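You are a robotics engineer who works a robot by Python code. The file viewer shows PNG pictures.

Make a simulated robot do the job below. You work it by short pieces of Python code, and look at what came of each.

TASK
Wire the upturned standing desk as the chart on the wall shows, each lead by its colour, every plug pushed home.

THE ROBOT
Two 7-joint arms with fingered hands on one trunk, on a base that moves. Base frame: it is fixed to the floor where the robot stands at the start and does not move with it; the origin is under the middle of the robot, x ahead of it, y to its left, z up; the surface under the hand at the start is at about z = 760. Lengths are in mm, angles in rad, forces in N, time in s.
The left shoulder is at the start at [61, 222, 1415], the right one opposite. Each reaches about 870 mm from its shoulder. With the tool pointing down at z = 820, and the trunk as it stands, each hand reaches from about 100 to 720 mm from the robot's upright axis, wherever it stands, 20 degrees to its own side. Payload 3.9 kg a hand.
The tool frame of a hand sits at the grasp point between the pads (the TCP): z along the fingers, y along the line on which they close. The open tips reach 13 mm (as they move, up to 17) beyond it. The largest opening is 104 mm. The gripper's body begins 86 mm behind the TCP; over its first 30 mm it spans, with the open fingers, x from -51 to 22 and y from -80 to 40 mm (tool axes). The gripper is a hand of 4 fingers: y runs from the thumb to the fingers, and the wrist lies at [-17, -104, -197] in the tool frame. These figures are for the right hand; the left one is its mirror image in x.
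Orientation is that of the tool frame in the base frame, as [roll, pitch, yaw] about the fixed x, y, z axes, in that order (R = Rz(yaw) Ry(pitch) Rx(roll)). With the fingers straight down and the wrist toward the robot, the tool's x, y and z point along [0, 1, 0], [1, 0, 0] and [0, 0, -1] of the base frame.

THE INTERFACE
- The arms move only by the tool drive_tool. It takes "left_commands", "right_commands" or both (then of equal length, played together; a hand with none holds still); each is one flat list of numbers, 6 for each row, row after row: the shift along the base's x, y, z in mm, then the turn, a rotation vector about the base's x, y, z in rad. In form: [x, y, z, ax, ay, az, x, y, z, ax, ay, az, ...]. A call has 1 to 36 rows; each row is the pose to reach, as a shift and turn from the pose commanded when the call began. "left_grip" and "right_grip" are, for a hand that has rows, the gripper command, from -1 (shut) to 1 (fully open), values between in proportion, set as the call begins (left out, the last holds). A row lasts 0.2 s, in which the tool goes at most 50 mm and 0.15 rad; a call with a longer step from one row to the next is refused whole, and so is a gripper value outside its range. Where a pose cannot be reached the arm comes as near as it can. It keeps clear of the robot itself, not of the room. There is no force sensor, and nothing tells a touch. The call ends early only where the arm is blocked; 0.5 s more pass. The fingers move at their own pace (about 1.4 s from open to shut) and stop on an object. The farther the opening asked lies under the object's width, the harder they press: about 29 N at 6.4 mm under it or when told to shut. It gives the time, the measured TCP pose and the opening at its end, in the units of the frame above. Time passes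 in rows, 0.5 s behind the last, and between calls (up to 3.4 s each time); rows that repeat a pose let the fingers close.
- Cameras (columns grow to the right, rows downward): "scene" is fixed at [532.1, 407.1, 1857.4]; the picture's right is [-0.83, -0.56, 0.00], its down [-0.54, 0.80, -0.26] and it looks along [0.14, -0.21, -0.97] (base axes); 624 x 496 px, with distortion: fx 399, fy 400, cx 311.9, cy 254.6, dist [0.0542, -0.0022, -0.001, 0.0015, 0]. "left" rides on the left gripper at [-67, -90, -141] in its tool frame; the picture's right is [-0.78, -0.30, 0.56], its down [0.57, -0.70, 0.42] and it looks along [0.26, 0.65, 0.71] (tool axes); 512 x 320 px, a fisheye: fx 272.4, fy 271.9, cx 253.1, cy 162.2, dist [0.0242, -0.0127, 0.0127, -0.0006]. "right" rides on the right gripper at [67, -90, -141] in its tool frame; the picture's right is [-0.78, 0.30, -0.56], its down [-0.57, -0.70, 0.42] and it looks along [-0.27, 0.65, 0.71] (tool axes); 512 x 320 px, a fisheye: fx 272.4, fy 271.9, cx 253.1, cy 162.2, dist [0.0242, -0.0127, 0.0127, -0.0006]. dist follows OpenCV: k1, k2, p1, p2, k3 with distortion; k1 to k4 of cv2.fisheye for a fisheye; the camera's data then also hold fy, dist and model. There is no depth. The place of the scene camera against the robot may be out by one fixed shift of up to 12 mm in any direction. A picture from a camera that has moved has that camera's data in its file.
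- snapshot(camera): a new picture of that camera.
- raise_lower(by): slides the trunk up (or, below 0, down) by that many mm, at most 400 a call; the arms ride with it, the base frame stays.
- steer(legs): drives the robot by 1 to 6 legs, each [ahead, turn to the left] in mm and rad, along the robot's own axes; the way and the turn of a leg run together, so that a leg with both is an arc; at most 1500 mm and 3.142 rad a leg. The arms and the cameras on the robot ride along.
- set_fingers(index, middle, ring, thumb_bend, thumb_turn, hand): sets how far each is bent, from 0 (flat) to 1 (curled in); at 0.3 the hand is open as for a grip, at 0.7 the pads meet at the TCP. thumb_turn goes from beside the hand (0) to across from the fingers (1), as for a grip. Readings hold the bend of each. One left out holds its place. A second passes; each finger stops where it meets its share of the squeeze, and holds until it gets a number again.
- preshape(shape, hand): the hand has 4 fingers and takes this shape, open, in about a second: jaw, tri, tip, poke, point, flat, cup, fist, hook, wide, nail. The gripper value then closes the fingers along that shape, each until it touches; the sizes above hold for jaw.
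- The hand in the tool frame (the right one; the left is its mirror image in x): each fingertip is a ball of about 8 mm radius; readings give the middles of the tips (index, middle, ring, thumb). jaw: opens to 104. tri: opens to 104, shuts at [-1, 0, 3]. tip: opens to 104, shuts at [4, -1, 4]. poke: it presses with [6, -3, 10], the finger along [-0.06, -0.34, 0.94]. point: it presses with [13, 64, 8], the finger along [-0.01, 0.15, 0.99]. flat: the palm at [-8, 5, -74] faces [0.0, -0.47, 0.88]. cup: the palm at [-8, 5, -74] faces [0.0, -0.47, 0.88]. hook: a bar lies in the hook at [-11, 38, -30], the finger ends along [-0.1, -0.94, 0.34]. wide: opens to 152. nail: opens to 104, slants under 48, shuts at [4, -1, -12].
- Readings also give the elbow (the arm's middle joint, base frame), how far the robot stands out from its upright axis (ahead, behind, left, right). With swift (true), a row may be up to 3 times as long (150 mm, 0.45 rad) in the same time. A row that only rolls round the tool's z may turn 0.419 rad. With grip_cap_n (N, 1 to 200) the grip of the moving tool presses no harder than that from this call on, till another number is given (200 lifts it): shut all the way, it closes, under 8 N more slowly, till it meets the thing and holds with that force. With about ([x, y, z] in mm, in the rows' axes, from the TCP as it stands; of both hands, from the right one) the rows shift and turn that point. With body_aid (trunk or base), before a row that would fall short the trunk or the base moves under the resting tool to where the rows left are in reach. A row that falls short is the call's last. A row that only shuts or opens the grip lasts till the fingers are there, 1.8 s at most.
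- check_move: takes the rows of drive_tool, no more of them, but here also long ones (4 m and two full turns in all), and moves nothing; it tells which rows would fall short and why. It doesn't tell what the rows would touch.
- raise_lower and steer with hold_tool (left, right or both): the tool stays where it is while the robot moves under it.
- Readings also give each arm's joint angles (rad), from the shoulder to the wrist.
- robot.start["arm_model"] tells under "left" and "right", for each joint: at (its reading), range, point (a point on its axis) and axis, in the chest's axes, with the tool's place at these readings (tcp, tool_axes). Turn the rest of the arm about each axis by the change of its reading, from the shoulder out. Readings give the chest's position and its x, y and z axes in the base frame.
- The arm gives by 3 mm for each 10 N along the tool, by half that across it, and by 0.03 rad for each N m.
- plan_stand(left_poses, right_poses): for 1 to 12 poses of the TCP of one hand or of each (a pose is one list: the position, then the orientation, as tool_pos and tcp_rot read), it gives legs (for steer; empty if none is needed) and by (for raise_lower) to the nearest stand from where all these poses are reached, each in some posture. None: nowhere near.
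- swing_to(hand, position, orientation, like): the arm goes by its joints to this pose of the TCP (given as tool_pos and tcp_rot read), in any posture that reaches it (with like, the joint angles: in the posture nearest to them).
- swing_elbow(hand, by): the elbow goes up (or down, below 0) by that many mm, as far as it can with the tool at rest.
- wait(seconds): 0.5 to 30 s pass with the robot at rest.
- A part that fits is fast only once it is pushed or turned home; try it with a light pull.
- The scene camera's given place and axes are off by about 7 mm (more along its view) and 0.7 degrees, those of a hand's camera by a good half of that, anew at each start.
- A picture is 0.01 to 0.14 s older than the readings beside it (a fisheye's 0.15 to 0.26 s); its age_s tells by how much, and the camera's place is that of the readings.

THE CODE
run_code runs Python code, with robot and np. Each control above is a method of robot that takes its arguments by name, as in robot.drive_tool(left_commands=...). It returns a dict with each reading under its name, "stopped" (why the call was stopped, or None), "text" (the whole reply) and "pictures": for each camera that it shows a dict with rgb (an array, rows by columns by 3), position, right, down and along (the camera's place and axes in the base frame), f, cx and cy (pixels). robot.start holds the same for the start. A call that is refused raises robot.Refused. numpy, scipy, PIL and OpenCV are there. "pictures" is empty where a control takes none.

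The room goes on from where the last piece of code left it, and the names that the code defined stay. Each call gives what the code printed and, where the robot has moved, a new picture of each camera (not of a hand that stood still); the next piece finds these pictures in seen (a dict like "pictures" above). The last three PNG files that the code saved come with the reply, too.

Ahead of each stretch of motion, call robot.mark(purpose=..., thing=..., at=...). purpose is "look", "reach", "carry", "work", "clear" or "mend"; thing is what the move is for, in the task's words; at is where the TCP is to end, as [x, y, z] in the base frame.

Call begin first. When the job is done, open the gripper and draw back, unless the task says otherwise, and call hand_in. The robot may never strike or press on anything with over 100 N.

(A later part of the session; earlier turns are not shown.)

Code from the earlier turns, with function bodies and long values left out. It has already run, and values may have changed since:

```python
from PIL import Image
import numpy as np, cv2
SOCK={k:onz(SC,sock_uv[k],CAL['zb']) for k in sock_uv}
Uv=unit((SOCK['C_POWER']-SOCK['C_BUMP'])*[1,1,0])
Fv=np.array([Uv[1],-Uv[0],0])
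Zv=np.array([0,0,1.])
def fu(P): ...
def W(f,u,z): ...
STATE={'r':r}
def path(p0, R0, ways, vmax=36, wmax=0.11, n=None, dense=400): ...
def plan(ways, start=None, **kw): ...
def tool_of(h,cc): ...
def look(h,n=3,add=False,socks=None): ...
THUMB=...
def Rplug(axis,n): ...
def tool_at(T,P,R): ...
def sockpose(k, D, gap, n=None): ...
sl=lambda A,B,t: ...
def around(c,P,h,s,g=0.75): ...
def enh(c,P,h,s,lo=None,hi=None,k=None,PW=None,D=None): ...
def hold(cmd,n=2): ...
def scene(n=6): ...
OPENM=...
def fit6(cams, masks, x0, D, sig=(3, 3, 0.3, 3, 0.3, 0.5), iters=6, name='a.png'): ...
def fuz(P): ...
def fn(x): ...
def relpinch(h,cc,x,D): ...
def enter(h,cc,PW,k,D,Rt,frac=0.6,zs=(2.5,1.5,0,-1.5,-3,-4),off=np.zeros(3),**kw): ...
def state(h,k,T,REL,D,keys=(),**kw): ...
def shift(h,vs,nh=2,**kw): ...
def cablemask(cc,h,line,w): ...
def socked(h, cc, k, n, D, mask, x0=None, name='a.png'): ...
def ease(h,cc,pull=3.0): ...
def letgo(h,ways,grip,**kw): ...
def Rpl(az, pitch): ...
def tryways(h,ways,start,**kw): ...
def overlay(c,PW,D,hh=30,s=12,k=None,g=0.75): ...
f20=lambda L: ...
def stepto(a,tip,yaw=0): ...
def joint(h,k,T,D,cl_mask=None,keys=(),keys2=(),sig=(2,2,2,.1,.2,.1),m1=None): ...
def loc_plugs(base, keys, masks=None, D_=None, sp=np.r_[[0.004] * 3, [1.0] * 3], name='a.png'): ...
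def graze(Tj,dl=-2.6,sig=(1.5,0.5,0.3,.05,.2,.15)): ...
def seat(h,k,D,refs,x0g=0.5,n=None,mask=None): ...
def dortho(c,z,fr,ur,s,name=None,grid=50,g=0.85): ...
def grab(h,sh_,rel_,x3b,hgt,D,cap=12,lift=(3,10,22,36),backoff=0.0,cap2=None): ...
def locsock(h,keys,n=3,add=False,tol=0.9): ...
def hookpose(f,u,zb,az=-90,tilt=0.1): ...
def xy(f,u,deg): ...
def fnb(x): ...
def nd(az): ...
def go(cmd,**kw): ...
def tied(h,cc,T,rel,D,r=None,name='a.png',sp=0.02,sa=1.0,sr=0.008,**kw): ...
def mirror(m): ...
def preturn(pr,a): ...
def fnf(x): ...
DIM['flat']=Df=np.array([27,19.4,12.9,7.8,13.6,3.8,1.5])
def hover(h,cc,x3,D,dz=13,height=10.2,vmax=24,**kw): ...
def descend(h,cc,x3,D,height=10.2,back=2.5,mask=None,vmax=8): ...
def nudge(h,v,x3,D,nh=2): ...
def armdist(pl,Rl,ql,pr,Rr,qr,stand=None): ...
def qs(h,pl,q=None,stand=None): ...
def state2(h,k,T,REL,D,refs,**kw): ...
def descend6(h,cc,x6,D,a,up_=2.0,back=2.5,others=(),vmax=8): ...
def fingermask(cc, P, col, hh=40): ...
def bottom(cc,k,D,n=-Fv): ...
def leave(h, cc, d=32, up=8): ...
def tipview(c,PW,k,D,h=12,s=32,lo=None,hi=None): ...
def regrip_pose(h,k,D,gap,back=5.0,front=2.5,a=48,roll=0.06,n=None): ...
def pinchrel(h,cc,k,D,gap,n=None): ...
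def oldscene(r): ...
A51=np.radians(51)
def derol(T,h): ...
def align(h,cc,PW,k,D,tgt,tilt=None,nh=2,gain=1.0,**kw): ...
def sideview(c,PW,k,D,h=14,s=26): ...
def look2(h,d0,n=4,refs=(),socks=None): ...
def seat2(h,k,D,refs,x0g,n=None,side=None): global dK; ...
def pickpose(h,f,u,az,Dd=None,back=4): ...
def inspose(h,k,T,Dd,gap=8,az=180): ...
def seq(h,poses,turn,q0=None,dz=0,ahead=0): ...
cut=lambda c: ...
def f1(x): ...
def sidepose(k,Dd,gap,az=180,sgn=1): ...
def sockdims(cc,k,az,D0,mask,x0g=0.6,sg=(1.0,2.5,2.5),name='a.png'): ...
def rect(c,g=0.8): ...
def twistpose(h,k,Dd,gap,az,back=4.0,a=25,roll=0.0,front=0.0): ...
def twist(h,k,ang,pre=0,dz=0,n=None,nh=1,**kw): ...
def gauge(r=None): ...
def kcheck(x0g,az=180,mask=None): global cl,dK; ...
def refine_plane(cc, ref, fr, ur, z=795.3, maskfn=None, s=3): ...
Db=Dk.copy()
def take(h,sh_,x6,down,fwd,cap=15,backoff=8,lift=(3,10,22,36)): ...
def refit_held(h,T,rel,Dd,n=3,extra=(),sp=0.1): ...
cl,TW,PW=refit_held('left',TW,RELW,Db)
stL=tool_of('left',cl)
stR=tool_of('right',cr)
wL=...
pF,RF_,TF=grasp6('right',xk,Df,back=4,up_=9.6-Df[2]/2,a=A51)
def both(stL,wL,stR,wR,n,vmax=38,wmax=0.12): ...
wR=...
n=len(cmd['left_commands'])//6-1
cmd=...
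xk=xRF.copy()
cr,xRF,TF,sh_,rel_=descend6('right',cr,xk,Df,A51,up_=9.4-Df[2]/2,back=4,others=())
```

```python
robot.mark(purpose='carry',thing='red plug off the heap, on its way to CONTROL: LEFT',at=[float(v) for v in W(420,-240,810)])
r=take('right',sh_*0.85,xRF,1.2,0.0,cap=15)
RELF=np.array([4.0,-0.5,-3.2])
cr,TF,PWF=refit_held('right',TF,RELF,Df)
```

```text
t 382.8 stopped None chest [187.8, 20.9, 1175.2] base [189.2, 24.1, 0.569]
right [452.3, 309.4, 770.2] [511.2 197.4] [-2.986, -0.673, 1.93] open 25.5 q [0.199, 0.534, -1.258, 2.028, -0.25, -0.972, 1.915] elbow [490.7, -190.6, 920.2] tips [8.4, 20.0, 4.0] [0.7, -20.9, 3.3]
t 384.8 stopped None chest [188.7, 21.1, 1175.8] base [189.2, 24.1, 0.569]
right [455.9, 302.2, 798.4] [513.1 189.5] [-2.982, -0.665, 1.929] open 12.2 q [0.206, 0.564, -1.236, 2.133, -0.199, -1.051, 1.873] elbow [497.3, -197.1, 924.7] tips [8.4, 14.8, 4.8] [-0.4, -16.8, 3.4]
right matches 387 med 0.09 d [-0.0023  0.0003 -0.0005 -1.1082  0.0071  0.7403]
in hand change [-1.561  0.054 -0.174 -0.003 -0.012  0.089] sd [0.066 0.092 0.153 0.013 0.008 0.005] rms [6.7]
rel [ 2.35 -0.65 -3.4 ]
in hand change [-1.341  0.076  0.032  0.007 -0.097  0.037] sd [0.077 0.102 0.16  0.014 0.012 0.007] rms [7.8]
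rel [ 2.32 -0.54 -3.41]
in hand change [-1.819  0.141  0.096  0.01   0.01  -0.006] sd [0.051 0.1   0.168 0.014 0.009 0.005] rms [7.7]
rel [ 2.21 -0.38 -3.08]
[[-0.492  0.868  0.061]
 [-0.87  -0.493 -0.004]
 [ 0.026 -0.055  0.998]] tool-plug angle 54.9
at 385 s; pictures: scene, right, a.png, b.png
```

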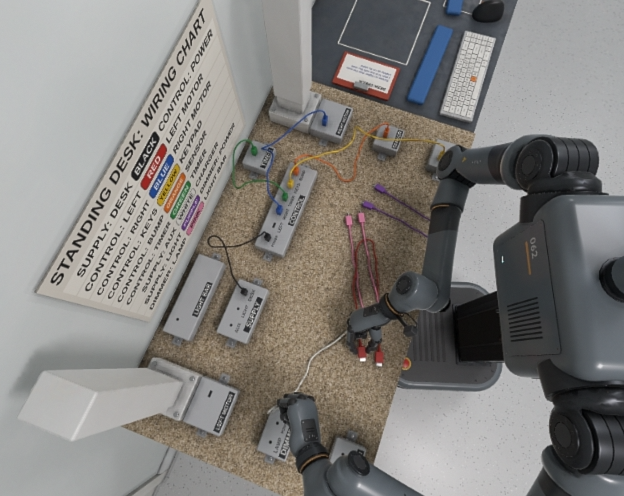

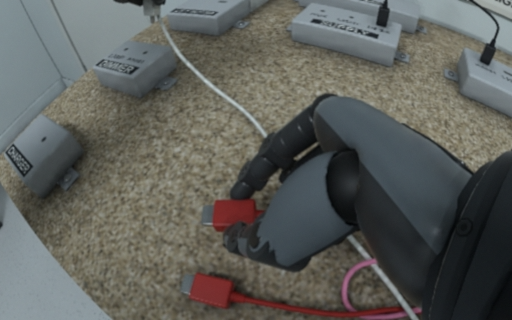

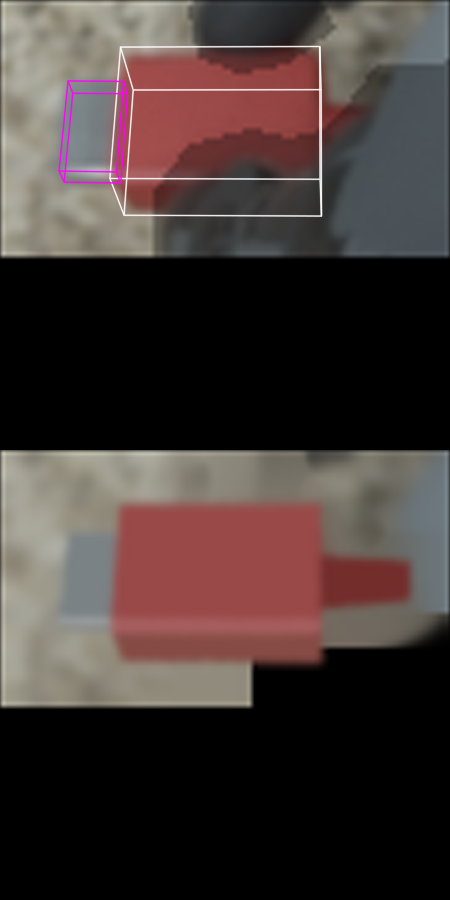

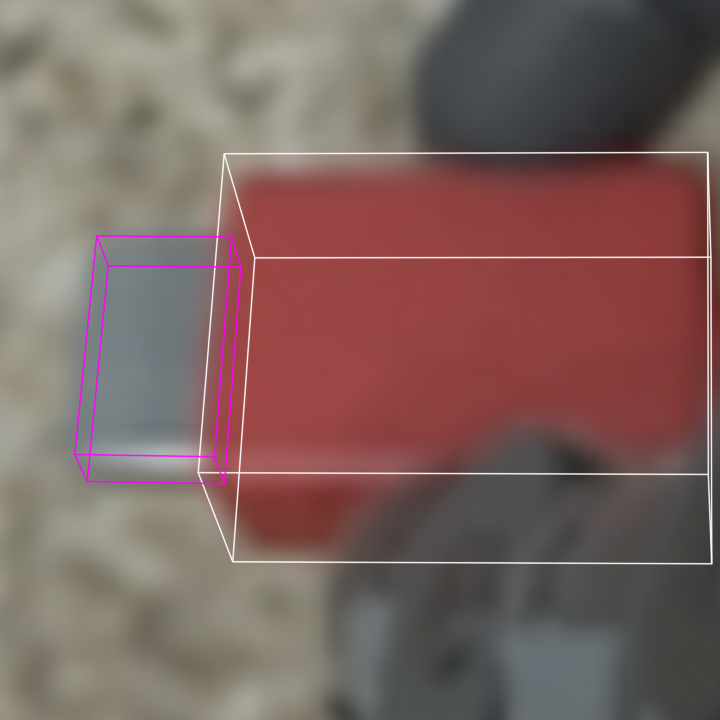

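```python
cl,TW,PW=refit_held('left',TW,np.array([4.8,0.3,-2.2]),Db)
stL=tool_of('left',cl);stR=tool_of('right',cr)
pC,RC=tool_at(TW,*sockpose('CHARGER',Db,9))
wL=[(W(550,415,895),sl(stL[1],RC,0.6)),(pC+W(8,0,32),RC),(pC,RC)]
wR=[tool_at(TF,W(475,105,880),Rpl(140,8)),tool_at(TF,W(455,-60,900),Rpl(185,10)),tool_at(TF,W(460,-200,880),Rpl(210,10)),tool_at(TF,W(465,-275,845),Rpl(218,5))]
cmd=hold(plan({'left':wL,'right':wR},start={'left':stL,'right':stR},vmax=38,wmax=0.12),1);n=len(cmd['left_commands'])//6-1;print(n,robot.check_move(**cmd)['text'][:300])
both(stL,wL,stR,wR,n)
pk=pickpose('left',660,-138,-66);qk=qs('left',[pk[:2]]*3,q=np.array([0.1,-0.2,-1.2,1.4,-0.5,-1,1.8]))[-1];qr=qs('right',path(*stR,wR))[-1];print(armdist(*pk[:2],qk,*wR[-1],qr))
```

```text
left matches 214 med 0.09 d [-0.0001  0.0034 -0.0007  1.2717  1.7385 -0.8191]
in hand change [ 0.187 -0.717 -0.074 -0.005 -0.031 -0.   ] sd [0.171 0.125 0.188 0.018 0.024 0.013] rms [12.4]
rel [ 4.91 -0.4  -2.43]
in hand change [-0.023 -0.764 -0.038 -0.001 -0.041 -0.016] sd [0.153 0.131 0.187 0.018 0.026 0.013] rms [12.4]
rel [ 4.69 -0.39 -2.43]
in hand change [-0.187 -0.724 -0.103 -0.002  0.     0.   ] sd [0.154 0.133 0.188 0.018 0.027 0.014] rms [12.4]
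rel [ 4.61 -0.42 -2.3 ]
[[-0.172 -0.051 -0.984]
 [ 0.075 -0.996  0.039]
 [-0.982 -0.067  0.175]] tool-plug angle 46.1
18 right hand would fall short: row 4, 5, 6, 7, 8, 9, 10, 11, 12, 13, 14, 15, 16, 17, 18, 19 (row 4: joint 4 at its end (1 is at the shoulder); short by 18.0 mm and 0.07 rad; another posture of the arm reaches the last pose; with body_aid the robot looks for a place from which the rows are in reach)
le
0 [636. 378. 885.] [ 0.09  0.93 -0.12  2.02  1.54 -1.   -1.43] [508. 180. 810.] [ 0.19  0.58 -1.22  2.19 -0.16 -1.08  1.8 ] (165, 'idx3', 'idx3') {} {}
3 [604. 394. 893.] [-0.05  0.95  0.01  2.08  1.62 -1.01 -1.53] [482. 109. 882.] [ 0.23  0.86 -1.16  2.48  0.08 -1.22  1.5 ] (217, 'idx3', 'idx3') {} {}
6 [569. 409. 895.] [-0.19  0.94  0.15  2.13  1.7  -1.04 -1.65] [470.  40. 898.] [ 0.03  1.56 -0.79  2.48  0.55 -0.72  1.17] (285, 'idx3', 'idx3') {} {}
9 [532. 420. 893.] [-0.33  0.9   0.27  2.16  1.77 -1.1  -1.78] [464. -30. 905.] [-0.34  2.4  -0.26  2.48  0.56  0.16  1.29] (356, 'idx3', 'idx3') {} {}
12 [497. 429. 882.] [-0.43  0.82  0.37  2.17  1.81 -1.16 -1.91] [ 463. -127.  899.] [-0.36  2.37 -0.46  2.48 -0.08  0.55  1.43] (457, 'upper', 'idx3') {} {}
15 [476. 433. 852.] [-0.48  0.74  0.38  2.14  1.81 -1.2  -2.04] [ 469. -234.  871.] [-0.39  2.27 -0.57  2.24 -0.41  0.87  1.31] (470, 'upper', 'upper') {} {}
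17 [475. 433. 838.] [-0.48  0.71  0.36  2.11  1.78 -1.21 -2.07] [ 472. -271.  850.] [-0.52  2.14 -0.46  2.09 -0.58  0.99  1.36] (473, 'upper', 'upper') {} {}
(53, 'cam', 'palmR')
at 385 s; pictures: scene, a.png, b.png
```

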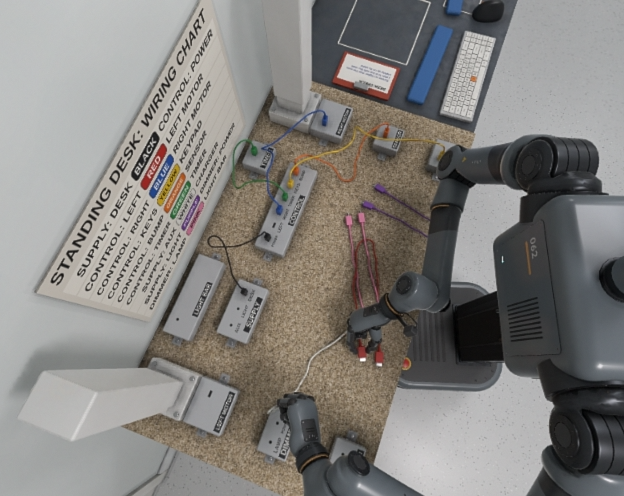

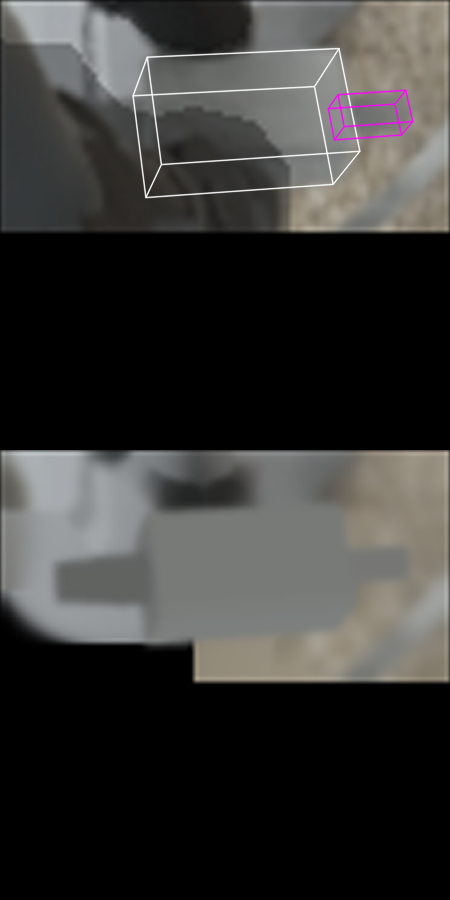

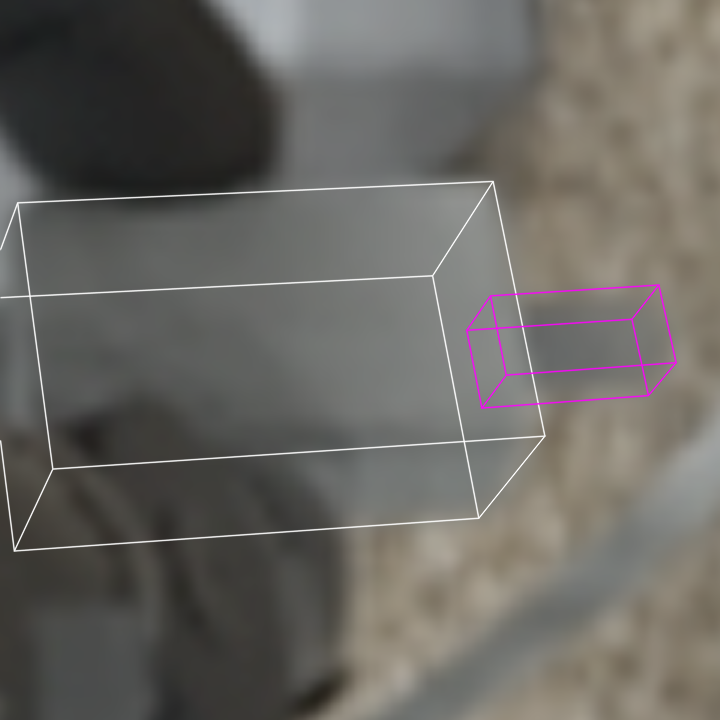

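```python
for nm,wR in {
 'a':[tool_at(TF,W(545,100,885),Rpl(145,5)),tool_at(TF,W(560,-50,940),Rpl(185,5)),tool_at(TF,W(530,-200,905),Rpl(210,5)),tool_at(TF,W(485,-295,845),Rpl(215,5))],
 'b':[tool_at(TF,W(560,110,870),Rpl(140,0)),tool_at(TF,W(590,-50,920),Rpl(175,0)),tool_at(TF,W(555,-200,890),Rpl(195,0)),tool_at(TF,W(500,-305,835),Rpl(200,0))]}.items():
    cmd=hold(plan({'left':wL,'right':wR},start={'left':stL,'right':stR},vmax=38,wmax=0.12),1);n=len(cmd['left_commands'])//6-1;print(n,robot.check_move(**cmd)['text'][:200])
    both(stL,wL,stR,wR,n);qr=qs('right',path(*stR,wR))[-1];print(armdist(*pk[:2],qk,*wR[-1],qr))
```

```text
19 every row is in reach
left fingertips at the last pose, as now bent (base frame): [[365.0, 519.0, 833.0], [329.0, 525.0, 887.0], [334.0, 532.0, 906.0], [359.0, 545.0, 836.0]]
right fingertips at the l
0 [636. 378. 885.] [ 0.09  0.92 -0.12  2.02  1.54 -1.   -1.43] [518. 180. 810.] [ 0.21  0.6  -1.2   2.18 -0.13 -1.05  1.79] (161, 'idx3', 'idx3') {} {}
3 [606. 393. 892.] [-0.04  0.95 -0.    2.08  1.62 -1.01 -1.52] [546. 111. 879.] [ 0.37  0.99 -1.03  2.47  0.41 -0.98  1.44] (206, 'idx3', 'idx3') {} {}
6 [573. 407. 895.] [-0.17  0.94  0.13  2.12  1.69 -1.04 -1.64] [564.  41. 920.] [ 0.51  1.43 -0.85  2.48  1.21 -0.71  0.84] (283, 'idx3', 'idx3') {} {}
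9 [539. 418. 894.] [-0.3   0.9   0.25  2.16  1.76 -1.09 -1.76] [570. -32. 944.] [ 0.53  1.63 -0.65  2.44  2.05 -0.84  0.  ] (366, 'idx3', 'idx3') {} {}
12 [505. 427. 885.] [-0.41  0.84  0.35  2.17  1.8  -1.14 -1.88] [ 551. -133.  930.] [ 0.34  1.82 -0.53  2.34  2.41 -1.06 -0.64] (469, 'idx3', 'idx3') {} {}
15 [479. 433. 863.] [-0.48  0.76  0.39  2.15  1.82 -1.2  -2.01] [ 525. -233.  893.] [ 0.2   1.99 -0.62  2.29  2.48 -1.14 -1.12] (480, 'upper', 'upper') {} {}
18 [475. 433. 838.] [-0.48  0.71  0.36  2.11  1.78 -1.21 -2.07] [ 492. -291.  850.] [ 0.13  2.04 -0.77  2.27  2.44 -1.08 -1.36] (476, 'upper', 'upper') {} {}
18 [475. 433. 838.] [-0.48  0.71  0.36  2.11  1.78 -1.21 -2.07] [ 492. -291.  850.] [ 0.13  2.04 -0.77  2.27  2.44 -1.08 -1.36] (476, 'upper', 'upper') {} {}
(65, 'cam', 'palmR')
18 every row is in reach
left fingertips at the last pose, as now bent (base frame): [[365.0, 519.0, 833.0], [329.0, 525.0, 887.0], [334.0, 532.0, 906.0], [359.0, 545.0, 836.0]]
right fingertips at the l
0 [636. 378. 885.] [ 0.09  0.93 -0.12  2.02  1.54 -1.   -1.43] [520. 180. 809.] [ 0.21  0.6  -1.19  2.18 -0.12 -1.04  1.79] (161, 'idx3', 'idx3') {} {}
3 [604. 394. 893.] [-0.05  0.95  0.01  2.08  1.62 -1.01 -1.53] [564. 107. 872.] [ 0.37  1.04 -1.01  2.43  0.49 -0.88  1.44] (213, 'idx3', 'idx2') {} {}
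6 [569. 409. 895.] [-0.19  0.94  0.15  2.13  1.7  -1.04 -1.65] [595.  21. 911.] [ 0.6   1.5  -0.91  2.44  1.53 -0.61  0.63] (311, 'idx3', 'idx2') {} {}
9 [532. 420. 893.] [-0.33  0.9   0.27  2.16  1.77 -1.1  -1.78] [593. -74. 923.] [ 0.52  1.68 -0.72  2.29  2.25 -0.88 -0.21] (413, 'idx3', 'idx3') {} {}
12 [497. 429. 882.] [-0.43  0.82  0.37  2.17  1.81 -1.16 -1.91] [ 568. -179.  900.] [ 0.35  1.85 -0.69  2.2   2.48 -1.07 -0.74] (487, 'upper', 'upper') {} {}
15 [476. 433. 852.] [-0.48  0.74  0.38  2.14  1.81 -1.2  -2.04] [ 529. -273.  860.] [ 0.22  1.98 -0.82  2.14  2.54 -1.1  -1.14] (479, 'upper', 'upper') {} {}
17 [475. 433. 838.] [-0.48  0.71  0.36  2.11  1.78 -1.21 -2.07] [ 508. -303.  839.] [ 0.19  1.99 -0.89  2.12  2.53 -1.08 -1.27] (477, 'upper', 'upper') {} {}
(90, 'cam', 'palmI')
at 385 s; pictures: scene
```

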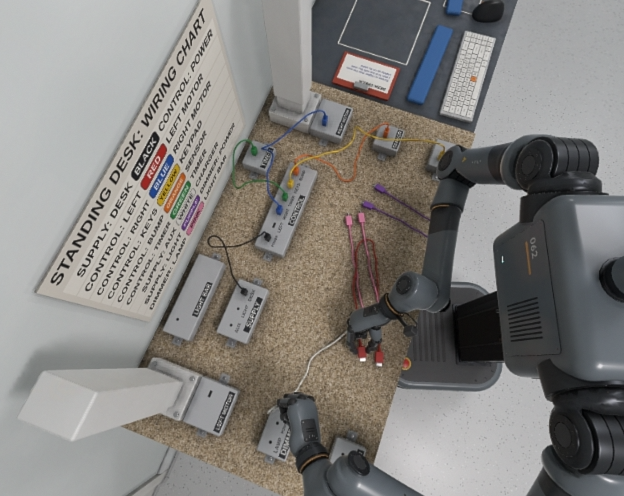

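```python
wR=[tool_at(TF,W(540,100,885),Rpl(145,5)),tool_at(TF,W(555,-50,945),Rpl(185,5)),tool_at(TF,W(525,-200,910),Rpl(208,5)),tool_at(TF,W(485,-300,845),Rpl(210,5))]
robot.mark(purpose='carry',thing='white plug to CHARGER; red plug held aside, off the pink lead',at=[float(v) for v in pC])
cmd=hold(plan({'left':wL,'right':wR},start={'left':stL,'right':stR},vmax=38,wmax=0.12),2)
r=go(cmd);STATE['cmd']=(pC,RC)
RELW=np.array([4.7,-0.2,-2.3])
cl,TW,PW=state('left','CHARGER',TW,RELW,Db,keys=('D_POWER','D_LAMP'),sp=0.1,sr=0.02)
Image.fromarray(tipview(cl,PW,'CHARGER',Db,h=20,s=16)).save('b.png')
sc=scene(6);dortho(sc,762,(380,720),(-350,480),1.6,'a.png')
```

```text
t 389.6 stopped None chest [188.5, 22.6, 1175.3] base [189.2, 24.2, 0.569]
left [362.9, 529.3, 841.0] [474.7 431.9] [2.94, -0.785, 0.558] open 9.3 q [-0.508, 0.792, 0.349, 2.126, 1.847, -1.136, -2.073] elbow [-72.3, 369.2, 998.8] tips [-7.7, 9.8, 4.1] [-0.8, -16.7, 3.4]
right [547.5, -176.9, 851.5] [ 492.3 -297.8] [-3.035, -0.526, -2.75] open 11.2 q [-0.731, 1.14, 0.405, 2.264, 1.883, -1.688, -0.962] elbow [407.1, -410.1, 1098.7] tips [8.0, 12.8, 5.2] [1.2, -17.3, 4.2]
{'D_POWER': ([-0.13, -0.19], [-0.38, 0.52], 11.7), 'D_LAMP': ([-0.12, 0.08], [0.02, 0.65], 12.1)}
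left matches 86 med 0.06 d [-0.0003  0.0022 -0.0019  1.5078  1.7805 -1.985 ]
lag (tool - command) [-1.17  2.26  2.6 ] [0.002 0.003 0.001]
in hand change [-0.729  0.408  0.024  0.    -0.015  0.004] sd [0.141 0.113 0.179 0.018 0.026 0.012] rms [6.7]
rel [ 3.94  0.19 -2.34]
TIP [-2.03  2.06 11.74] [-0.018 -0.003 -0.025]
at 390 s; pictures: scene, right, left, b.png, a.png
```

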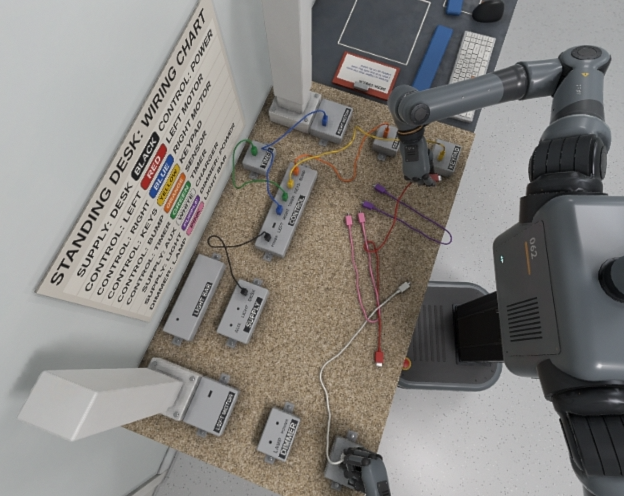

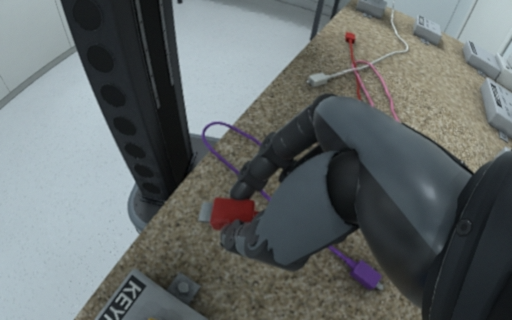

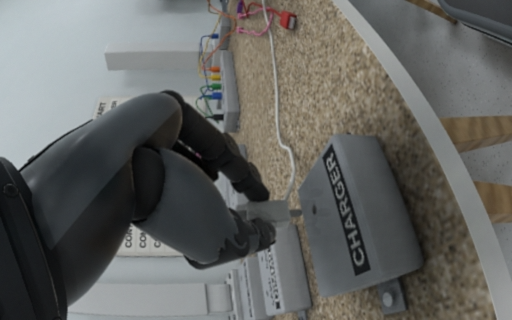

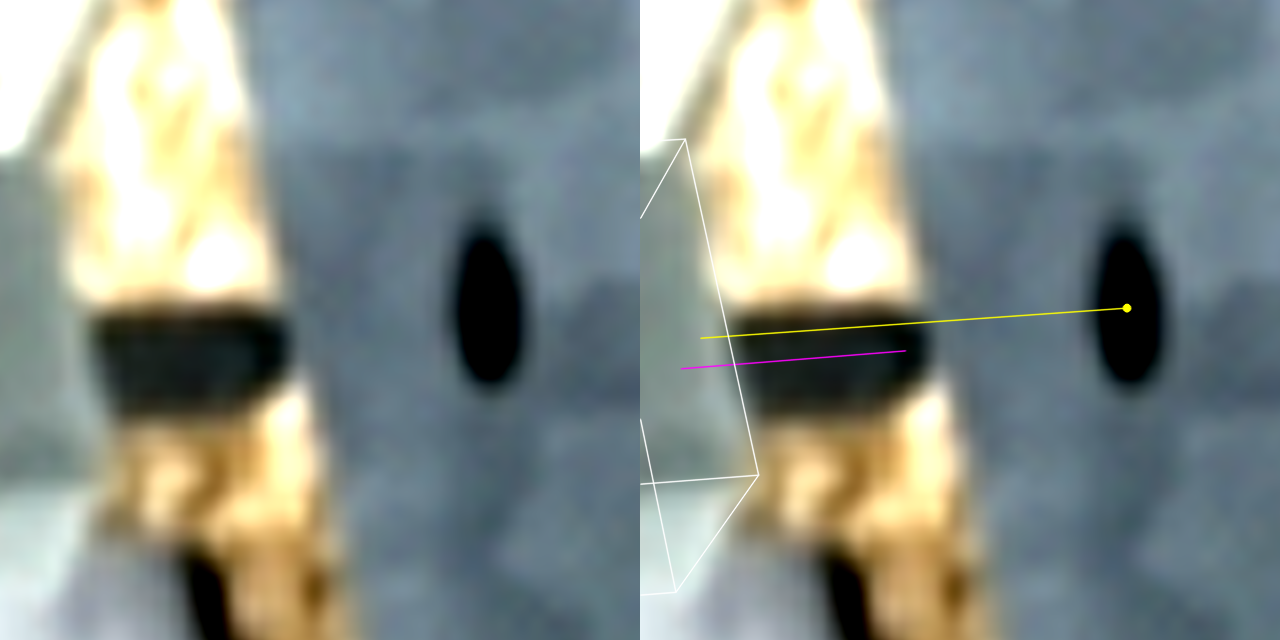

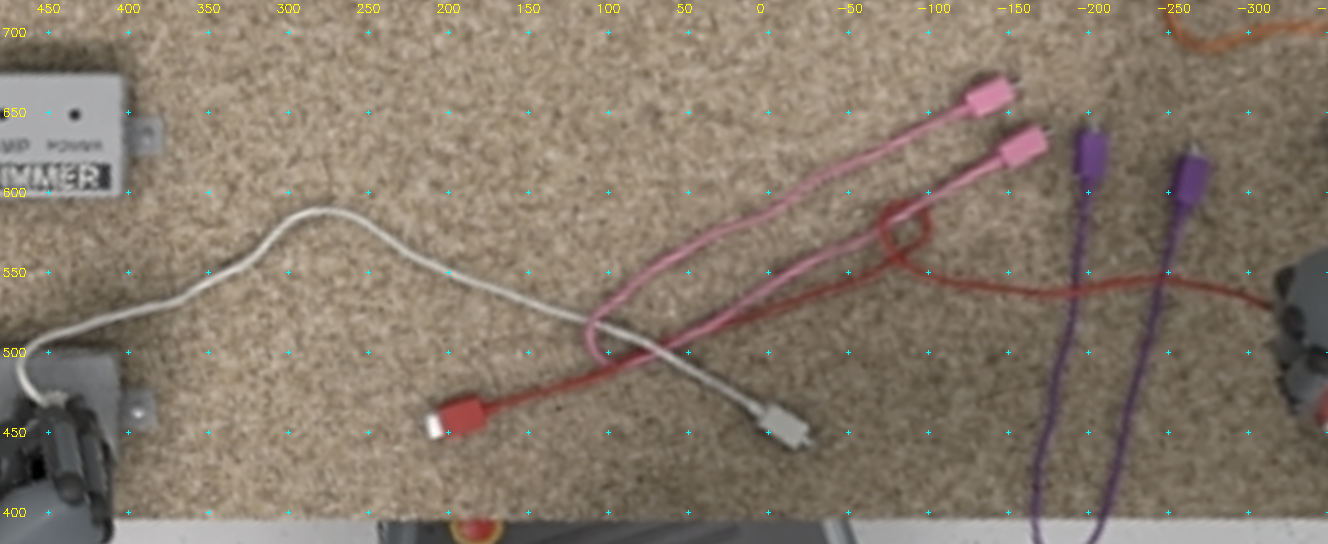

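```python
robot.mark(purpose='work',thing='white plug into CHARGER',at=[float(v) for v in SOCK['CHARGER']+Zv*18])
r=align('left',cl,PW,'CHARGER',Db,(0,0,2.5),tilt=(-0.01,0,0),nh=1)
cl,TW,PW=state('left','CHARGER',TW,np.array([4.2,0,-2.3]),Db,keys=('D_POWER','D_LAMP'),sp=0.1,sr=0.02);print(gauge())
Image.fromarray(tipview(cl,PW,'CHARGER',Db,h=20,s=16)).save('b.png')
```

```text
move [ 1.69 -2.06 -9.25] turn [ 0.   -0.01  0.  ]
t 390.4 stopped None chest [188.3, 22.5, 1175.3] base [189.2, 24.1, 0.569]
left [364.9, 528.1, 831.6] [476.3 430.3] [2.937, -0.792, 0.562] open 9.3 q [-0.501, 0.778, 0.325, 2.108, 1.834, -1.126, -2.1] elbow [-72.5, 361.4, 995.5] tips [-7.7, 9.8, 4.1] [-0.8, -16.7, 3.4]
{'D_POWER': ([0.26, 0.44], [0.85, -1.16], 12.5), 'D_LAMP': ([-0.3, -0.28], [-0.51, 1.42], 15.0)}
left matches 78 med 0.05 d [ 0.0004  0.0031 -0.0014  0.1066  2.3082 -2.9613]
lag (tool - command) [-1.17  3.47  3.36] [0.004 0.005 0.001]
in hand change [-0.262  0.121  0.038 -0.001 -0.024 -0.005] sd [0.138 0.115 0.18  0.017 0.031 0.014] rms [6.2]
rel [ 3.88  0.14 -2.35]
TIP [-0.69  1.44  3.28] [-0.034  0.003 -0.027]
[0. 0.]
at 390 s; pictures: scene, left, b.png
```

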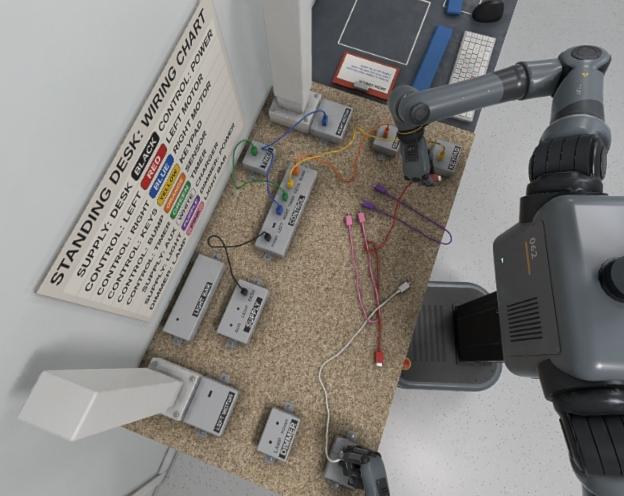

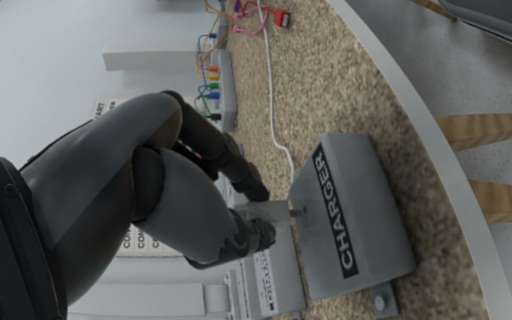

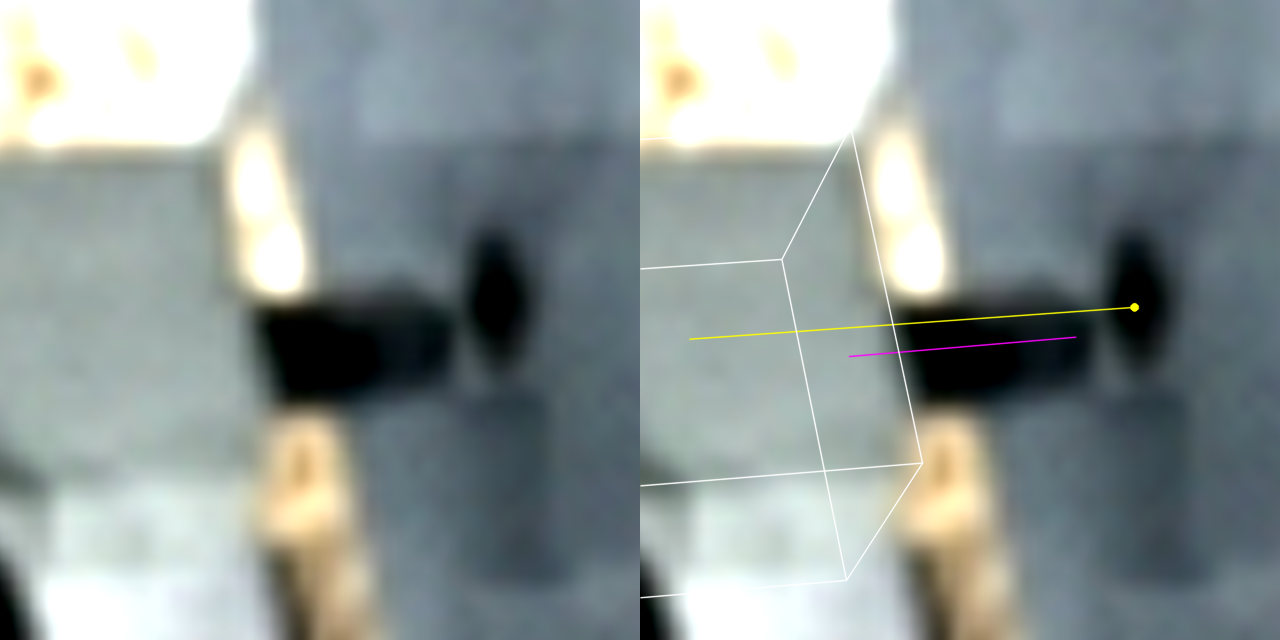

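```python
r=shift('left',[W(0.7,-1.7,-0.7),W(0.7,-1.7,-1.5),W(0.9,-1.5,-4.5),W(1.2,-1.2,-7.5)],nh=1)
cl,TW,PW=state('left','CHARGER',TW,np.array([3.9,0,-2.3]),Db,keys=('D_POWER','D_LAMP'),sp=0.1,sr=0.02);print(gauge());pinchrel('left',cl,'CHARGER',Db,0)
Image.fromarray(tipview(cl,PW,'CHARGER',Db,h=24,s=14)).save('b.png')
```

```text
t 391.9 stopped None chest [187.8, 21.9, 1175.0] base [189.2, 24.1, 0.569]
left [366.1, 526.6, 826.5] [477.1 428.6] [2.939, -0.793, 0.558] open 8.7 q [-0.499, 0.77, 0.307, 2.101, 1.824, -1.119, -2.114] elbow [-68.6, 359.9, 991.8] tips [-7.3, 8.3, 3.4] [-0.4, -13.1, 2.0]
{'D_POWER': ([0.04, 4.65], [5.13, 3.87], 11.4), 'D_LAMP': ([-1.85, -4.4], [-6.22, 7.43], 12.3)}
left matches 73 med 0.05 d [-0.0017  0.003  -0.0002  2.1051  1.0736 -2.4418]
lag (tool - command) [-1.68  1.39  3.11] [0.007 0.002 0.001]
in hand change [-1.269 -1.648 -0.297  0.007  0.105  0.026] sd [0.167 0.12  0.187 0.018 0.023 0.014] rms [5.7]
rel [ 2.84 -1.74 -2.3 ]
TIP [ 2.5  -1.51 -2.  ] [ 0.074 -0.018 -0.011]
[-1. -5.]
index [ -1.6 -14.   22.6] thumb [-1.9  8.4 25.5]
at 392 s; pictures: scene, left, b.png
```

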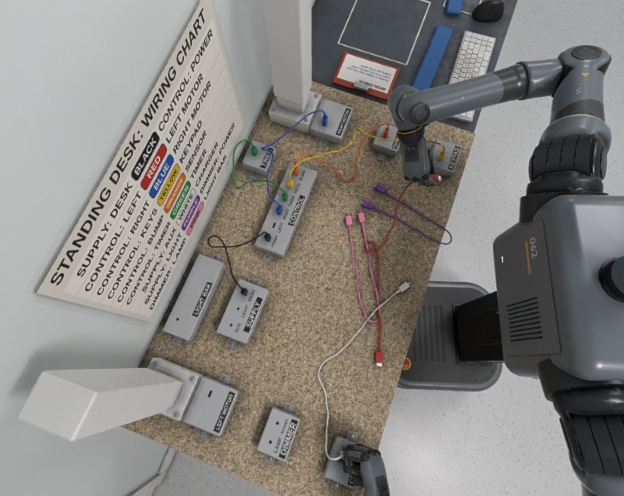

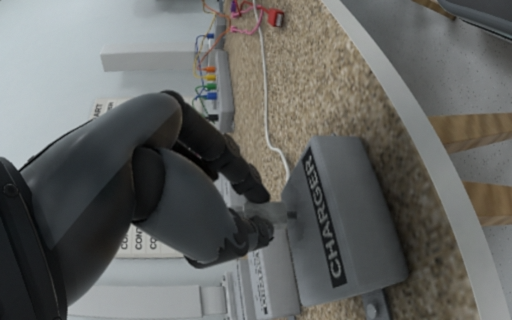

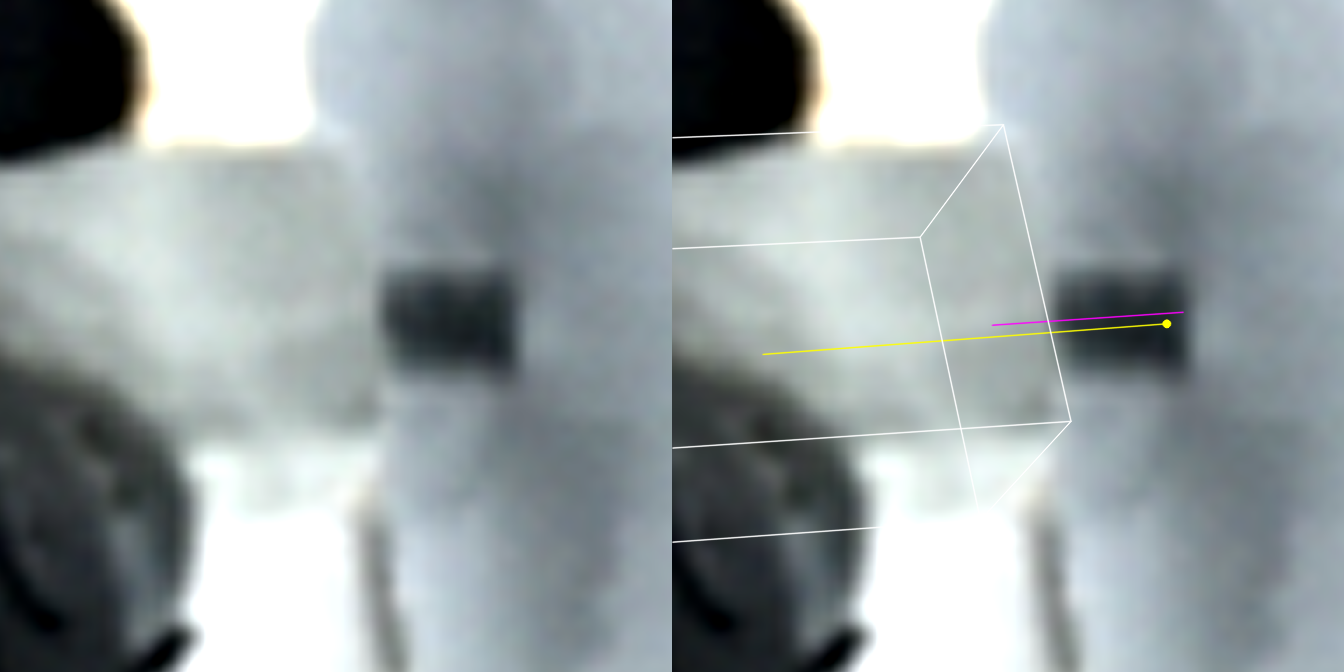

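```python
r=shift('left',[W(0.4,0.9,-3),W(1.0,1.8,-6),W(1.6,2.6,-9)],nh=1,grip_cap_n=20)
dK=np.array([-0.0005,0.003,-0.001,1.2,1.7,-2.4])
def chk(h,k,Dd,x0g,refs=(),az=180,mask=None,sg=(0.1,0.1,0.1)):
    global dK
    cc,dK=look2(h,dK,refs=refs)
    x=sockdims(cc,k,az,Dd,THUMB[h] if mask is None else mask,x0g=x0g,sg=sg)
    pinchrel(h,cc,k,Dd,0);print('lag',np.round(fuz(tool_of(h,cc)[0]-STATE['cmd'][0]),2),'gauge',gauge())
    Image.fromarray(enh(cc,SOCK[k]+Zv*12,36,12)).save('b.png');return cc,x
cl,x=chk('left','CHARGER',Db,4)
```

```text
t 392.8 stopped None chest [187.8, 19.1, 1174.9] base [189.1, 24.1, 0.569]
left [365.9, 527.6, 822.5] [477.2 429.6] [2.933, -0.799, 0.56] open 6.7 q [-0.485, 0.764, 0.3, 2.077, 1.831, -1.126, -2.131] elbow [-67.0, 365.5, 990.1] tips [-8.4, 8.8, 3.7] [2.4, -12.1, 2.0]
left matches 74 med 0.05 d [-0.0025  0.0056 -0.0025 -0.091   1.2281 -1.6421]
gap 7.74 rest [-0.107 -0.237 -0.008 -0.001  0.009] dims [26.7 15.2 12.6] sd [0.23 0.19 0.14 0.02 0.01 0.05 0.1  0.1  0.1 ] rms 6.9
index [ -0.8 -14.5  19.4] thumb [ 1.3  8.3 25.3]
lag [-2.13 -0.97  9.8 ] gauge [ -8. -23.]
at 393 s; pictures: scene, left, a.png, b.png
```

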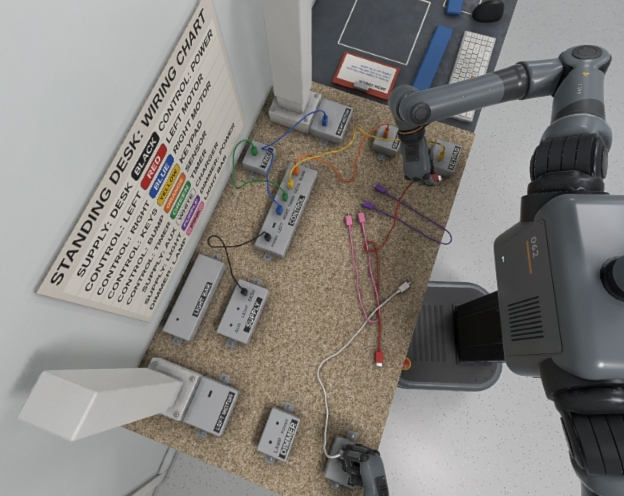

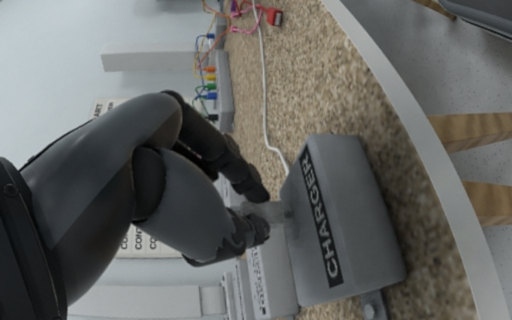

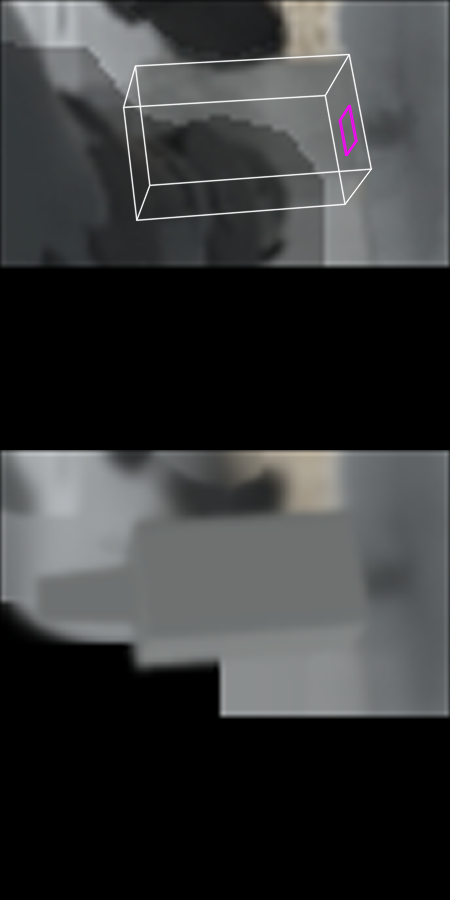

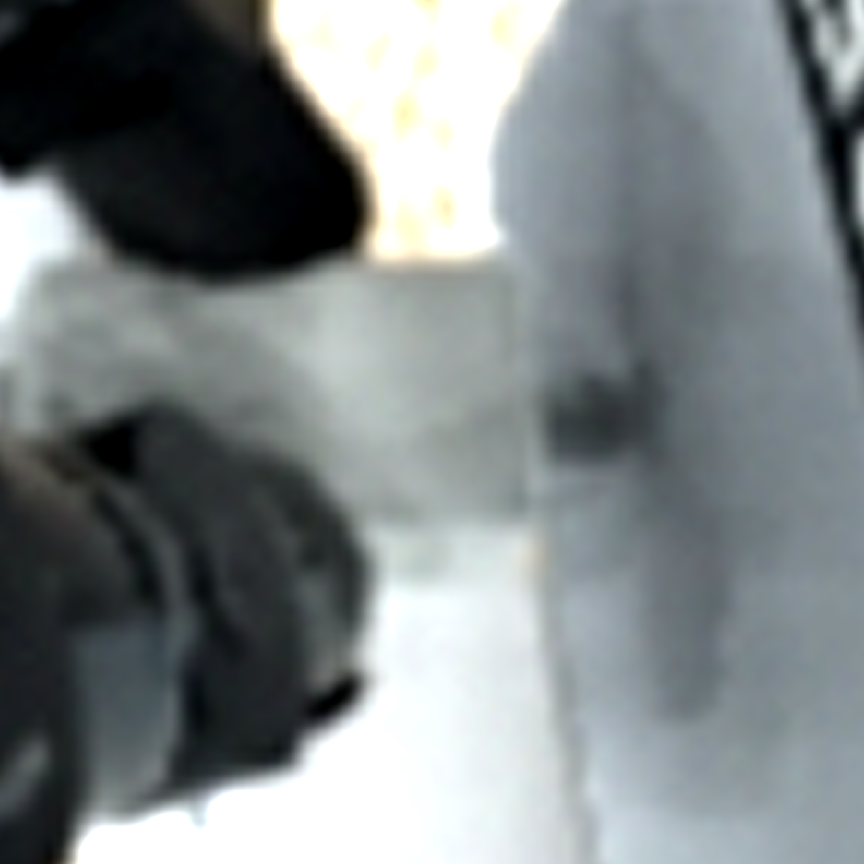

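```python
r=shift('left',[W(0,2.2,3),W(0,4.2,2.5),W(0.2,5.2,-0.5)],nh=1)
cl,x=chk('left','CHARGER',Db,6)
PWs=(SOCK['CHARGER']+Zv*(x[0]+13.3),Rplug(-Zv,-Fv));Image.fromarray(tipview(cl,PWs,'CHARGER',Db,h=30,s=11)).save('b.png')
```

```text
t 394.1 stopped None chest [188.0, 18.7, 1174.8] base [189.2, 24.1, 0.569]
left [367.1, 530.9, 822.3] [479.1 432.5] [2.925, -0.797, 0.563] open 7.1 q [-0.473, 0.766, 0.302, 2.059, 1.84, -1.136, -2.14] elbow [-63.9, 362.6, 989.3] tips [-8.1, 10.3, 4.2] [2.4, -12.1, 2.0]
left matches 72 med 0.05 d [-0.0014  0.0037  0.0012  0.6751  1.9061 -1.8402]
gap 7.7 rest [ 0.059  0.077 -0.016  0.059  0.369] dims [26.7 15.2 12.6] sd [0.27 0.2  0.19 0.02 0.01 0.05 0.1  0.1  0.1 ] rms 8.0
index [  1.2 -11.8  18.5] thumb [ 2.6 12.3 24.2]
lag [-1.14 -2.14  9.21] gauge [ -6. -27.]
at 394 s; pictures: scene, left, a.png, b.png
```

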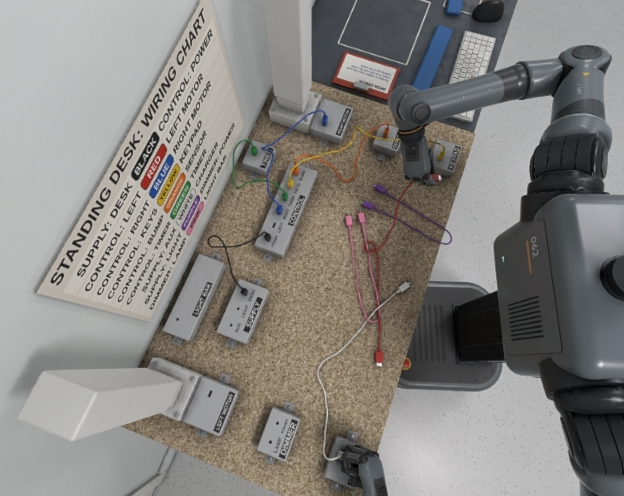

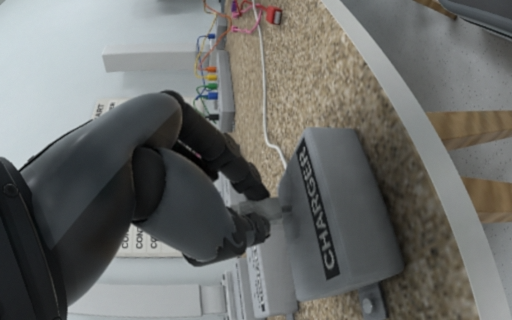

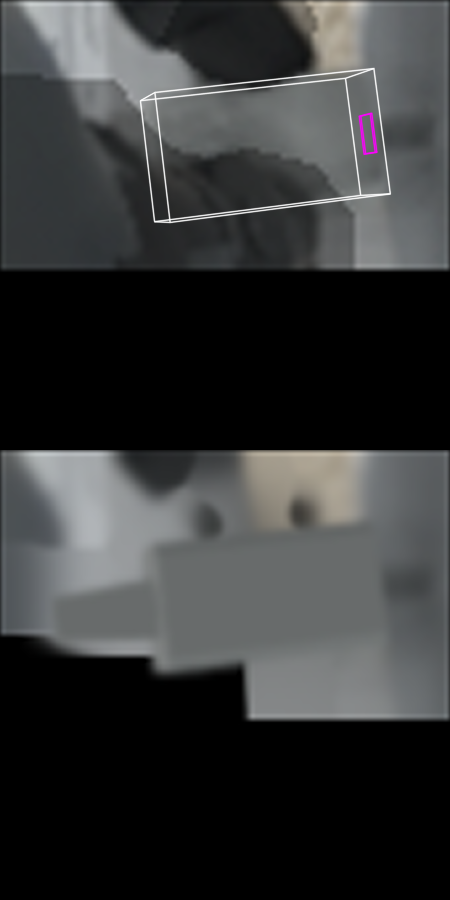

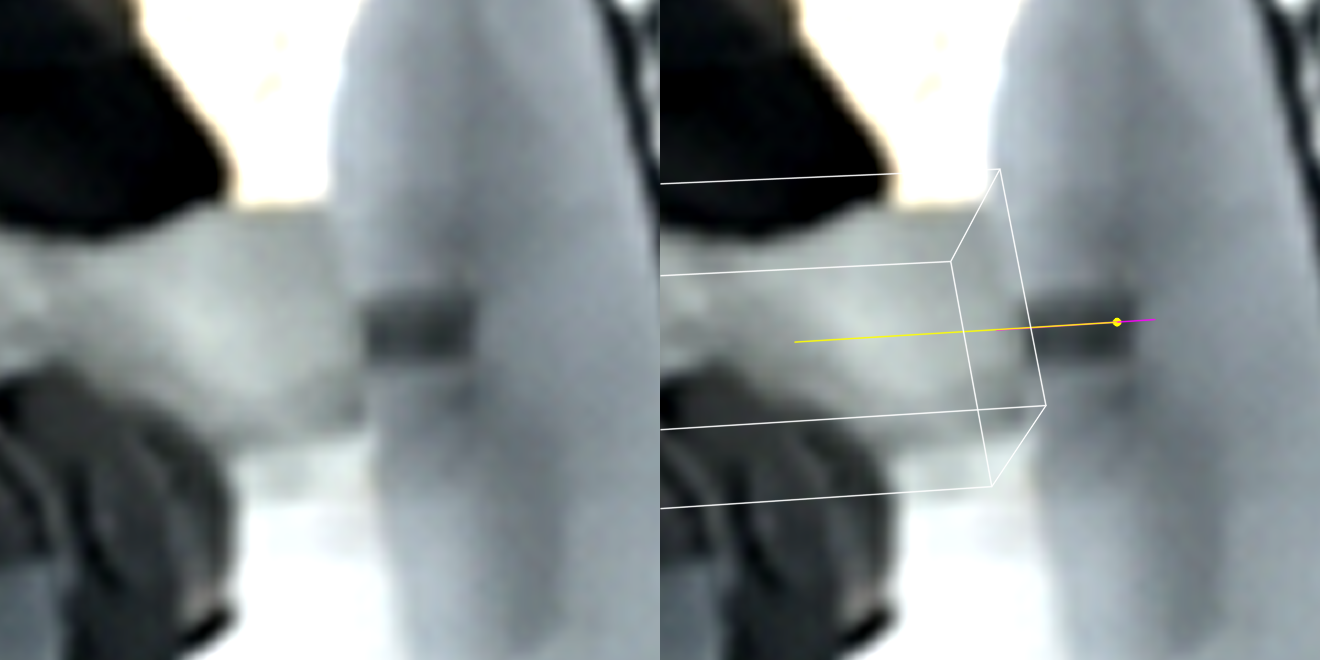

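```python
r=shift('left',[W(-2.2,-1.5,3.5),W(-4.2,-1.5,3.0),W(-4.3,-0.6,0),W(-4.2,0.3,-2.5)],nh=1)
def show(h,cc,k,Dd,g,hh=30,s=11):
    PWs=(SOCK[k]+Zv*(g+Dd[0]/2),Rplug(-Zv,-Fv));Image.fromarray(tipview(cc,PWs,k,Dd,h=hh,s=s)).save('b.png')
cl,x=chk('left','CHARGER',Db,5);show('left',cl,'CHARGER',Db,x[0])
```

```text
t 395.6 stopped None chest [189.3, 19.1, 1173.2] base [189.2, 24.1, 0.569]
left [362.8, 529.8, 815.2] [474.7 432.4] [2.923, -0.795, 0.566] open 6.9 q [-0.489, 0.757, 0.305, 2.056, 1.843, -1.141, -2.159] elbow [-64.5, 360.8, 987.2] tips [-8.1, 10.3, 4.2] [2.7, -10.0, 1.9]
left matches 73 med 0.07 d [-0.0005  0.0026 -0.      0.7012  1.8372 -2.7042]
gap 2.11 rest [ 0.081  0.128 -0.    -0.005  0.152] dims [26.7 15.2 12.6] sd [0.18 0.19 0.18 0.02 0.01 0.06 0.09 0.1  0.1 ] rms 6.4
index [ -4.4 -11.6  12.5] thumb [-2.5 10.6 18.7]
lag [-2.51 -2.14  5.69] gauge [  0. -18.]
at 396 s; pictures: scene, left, a.png, b.png
```

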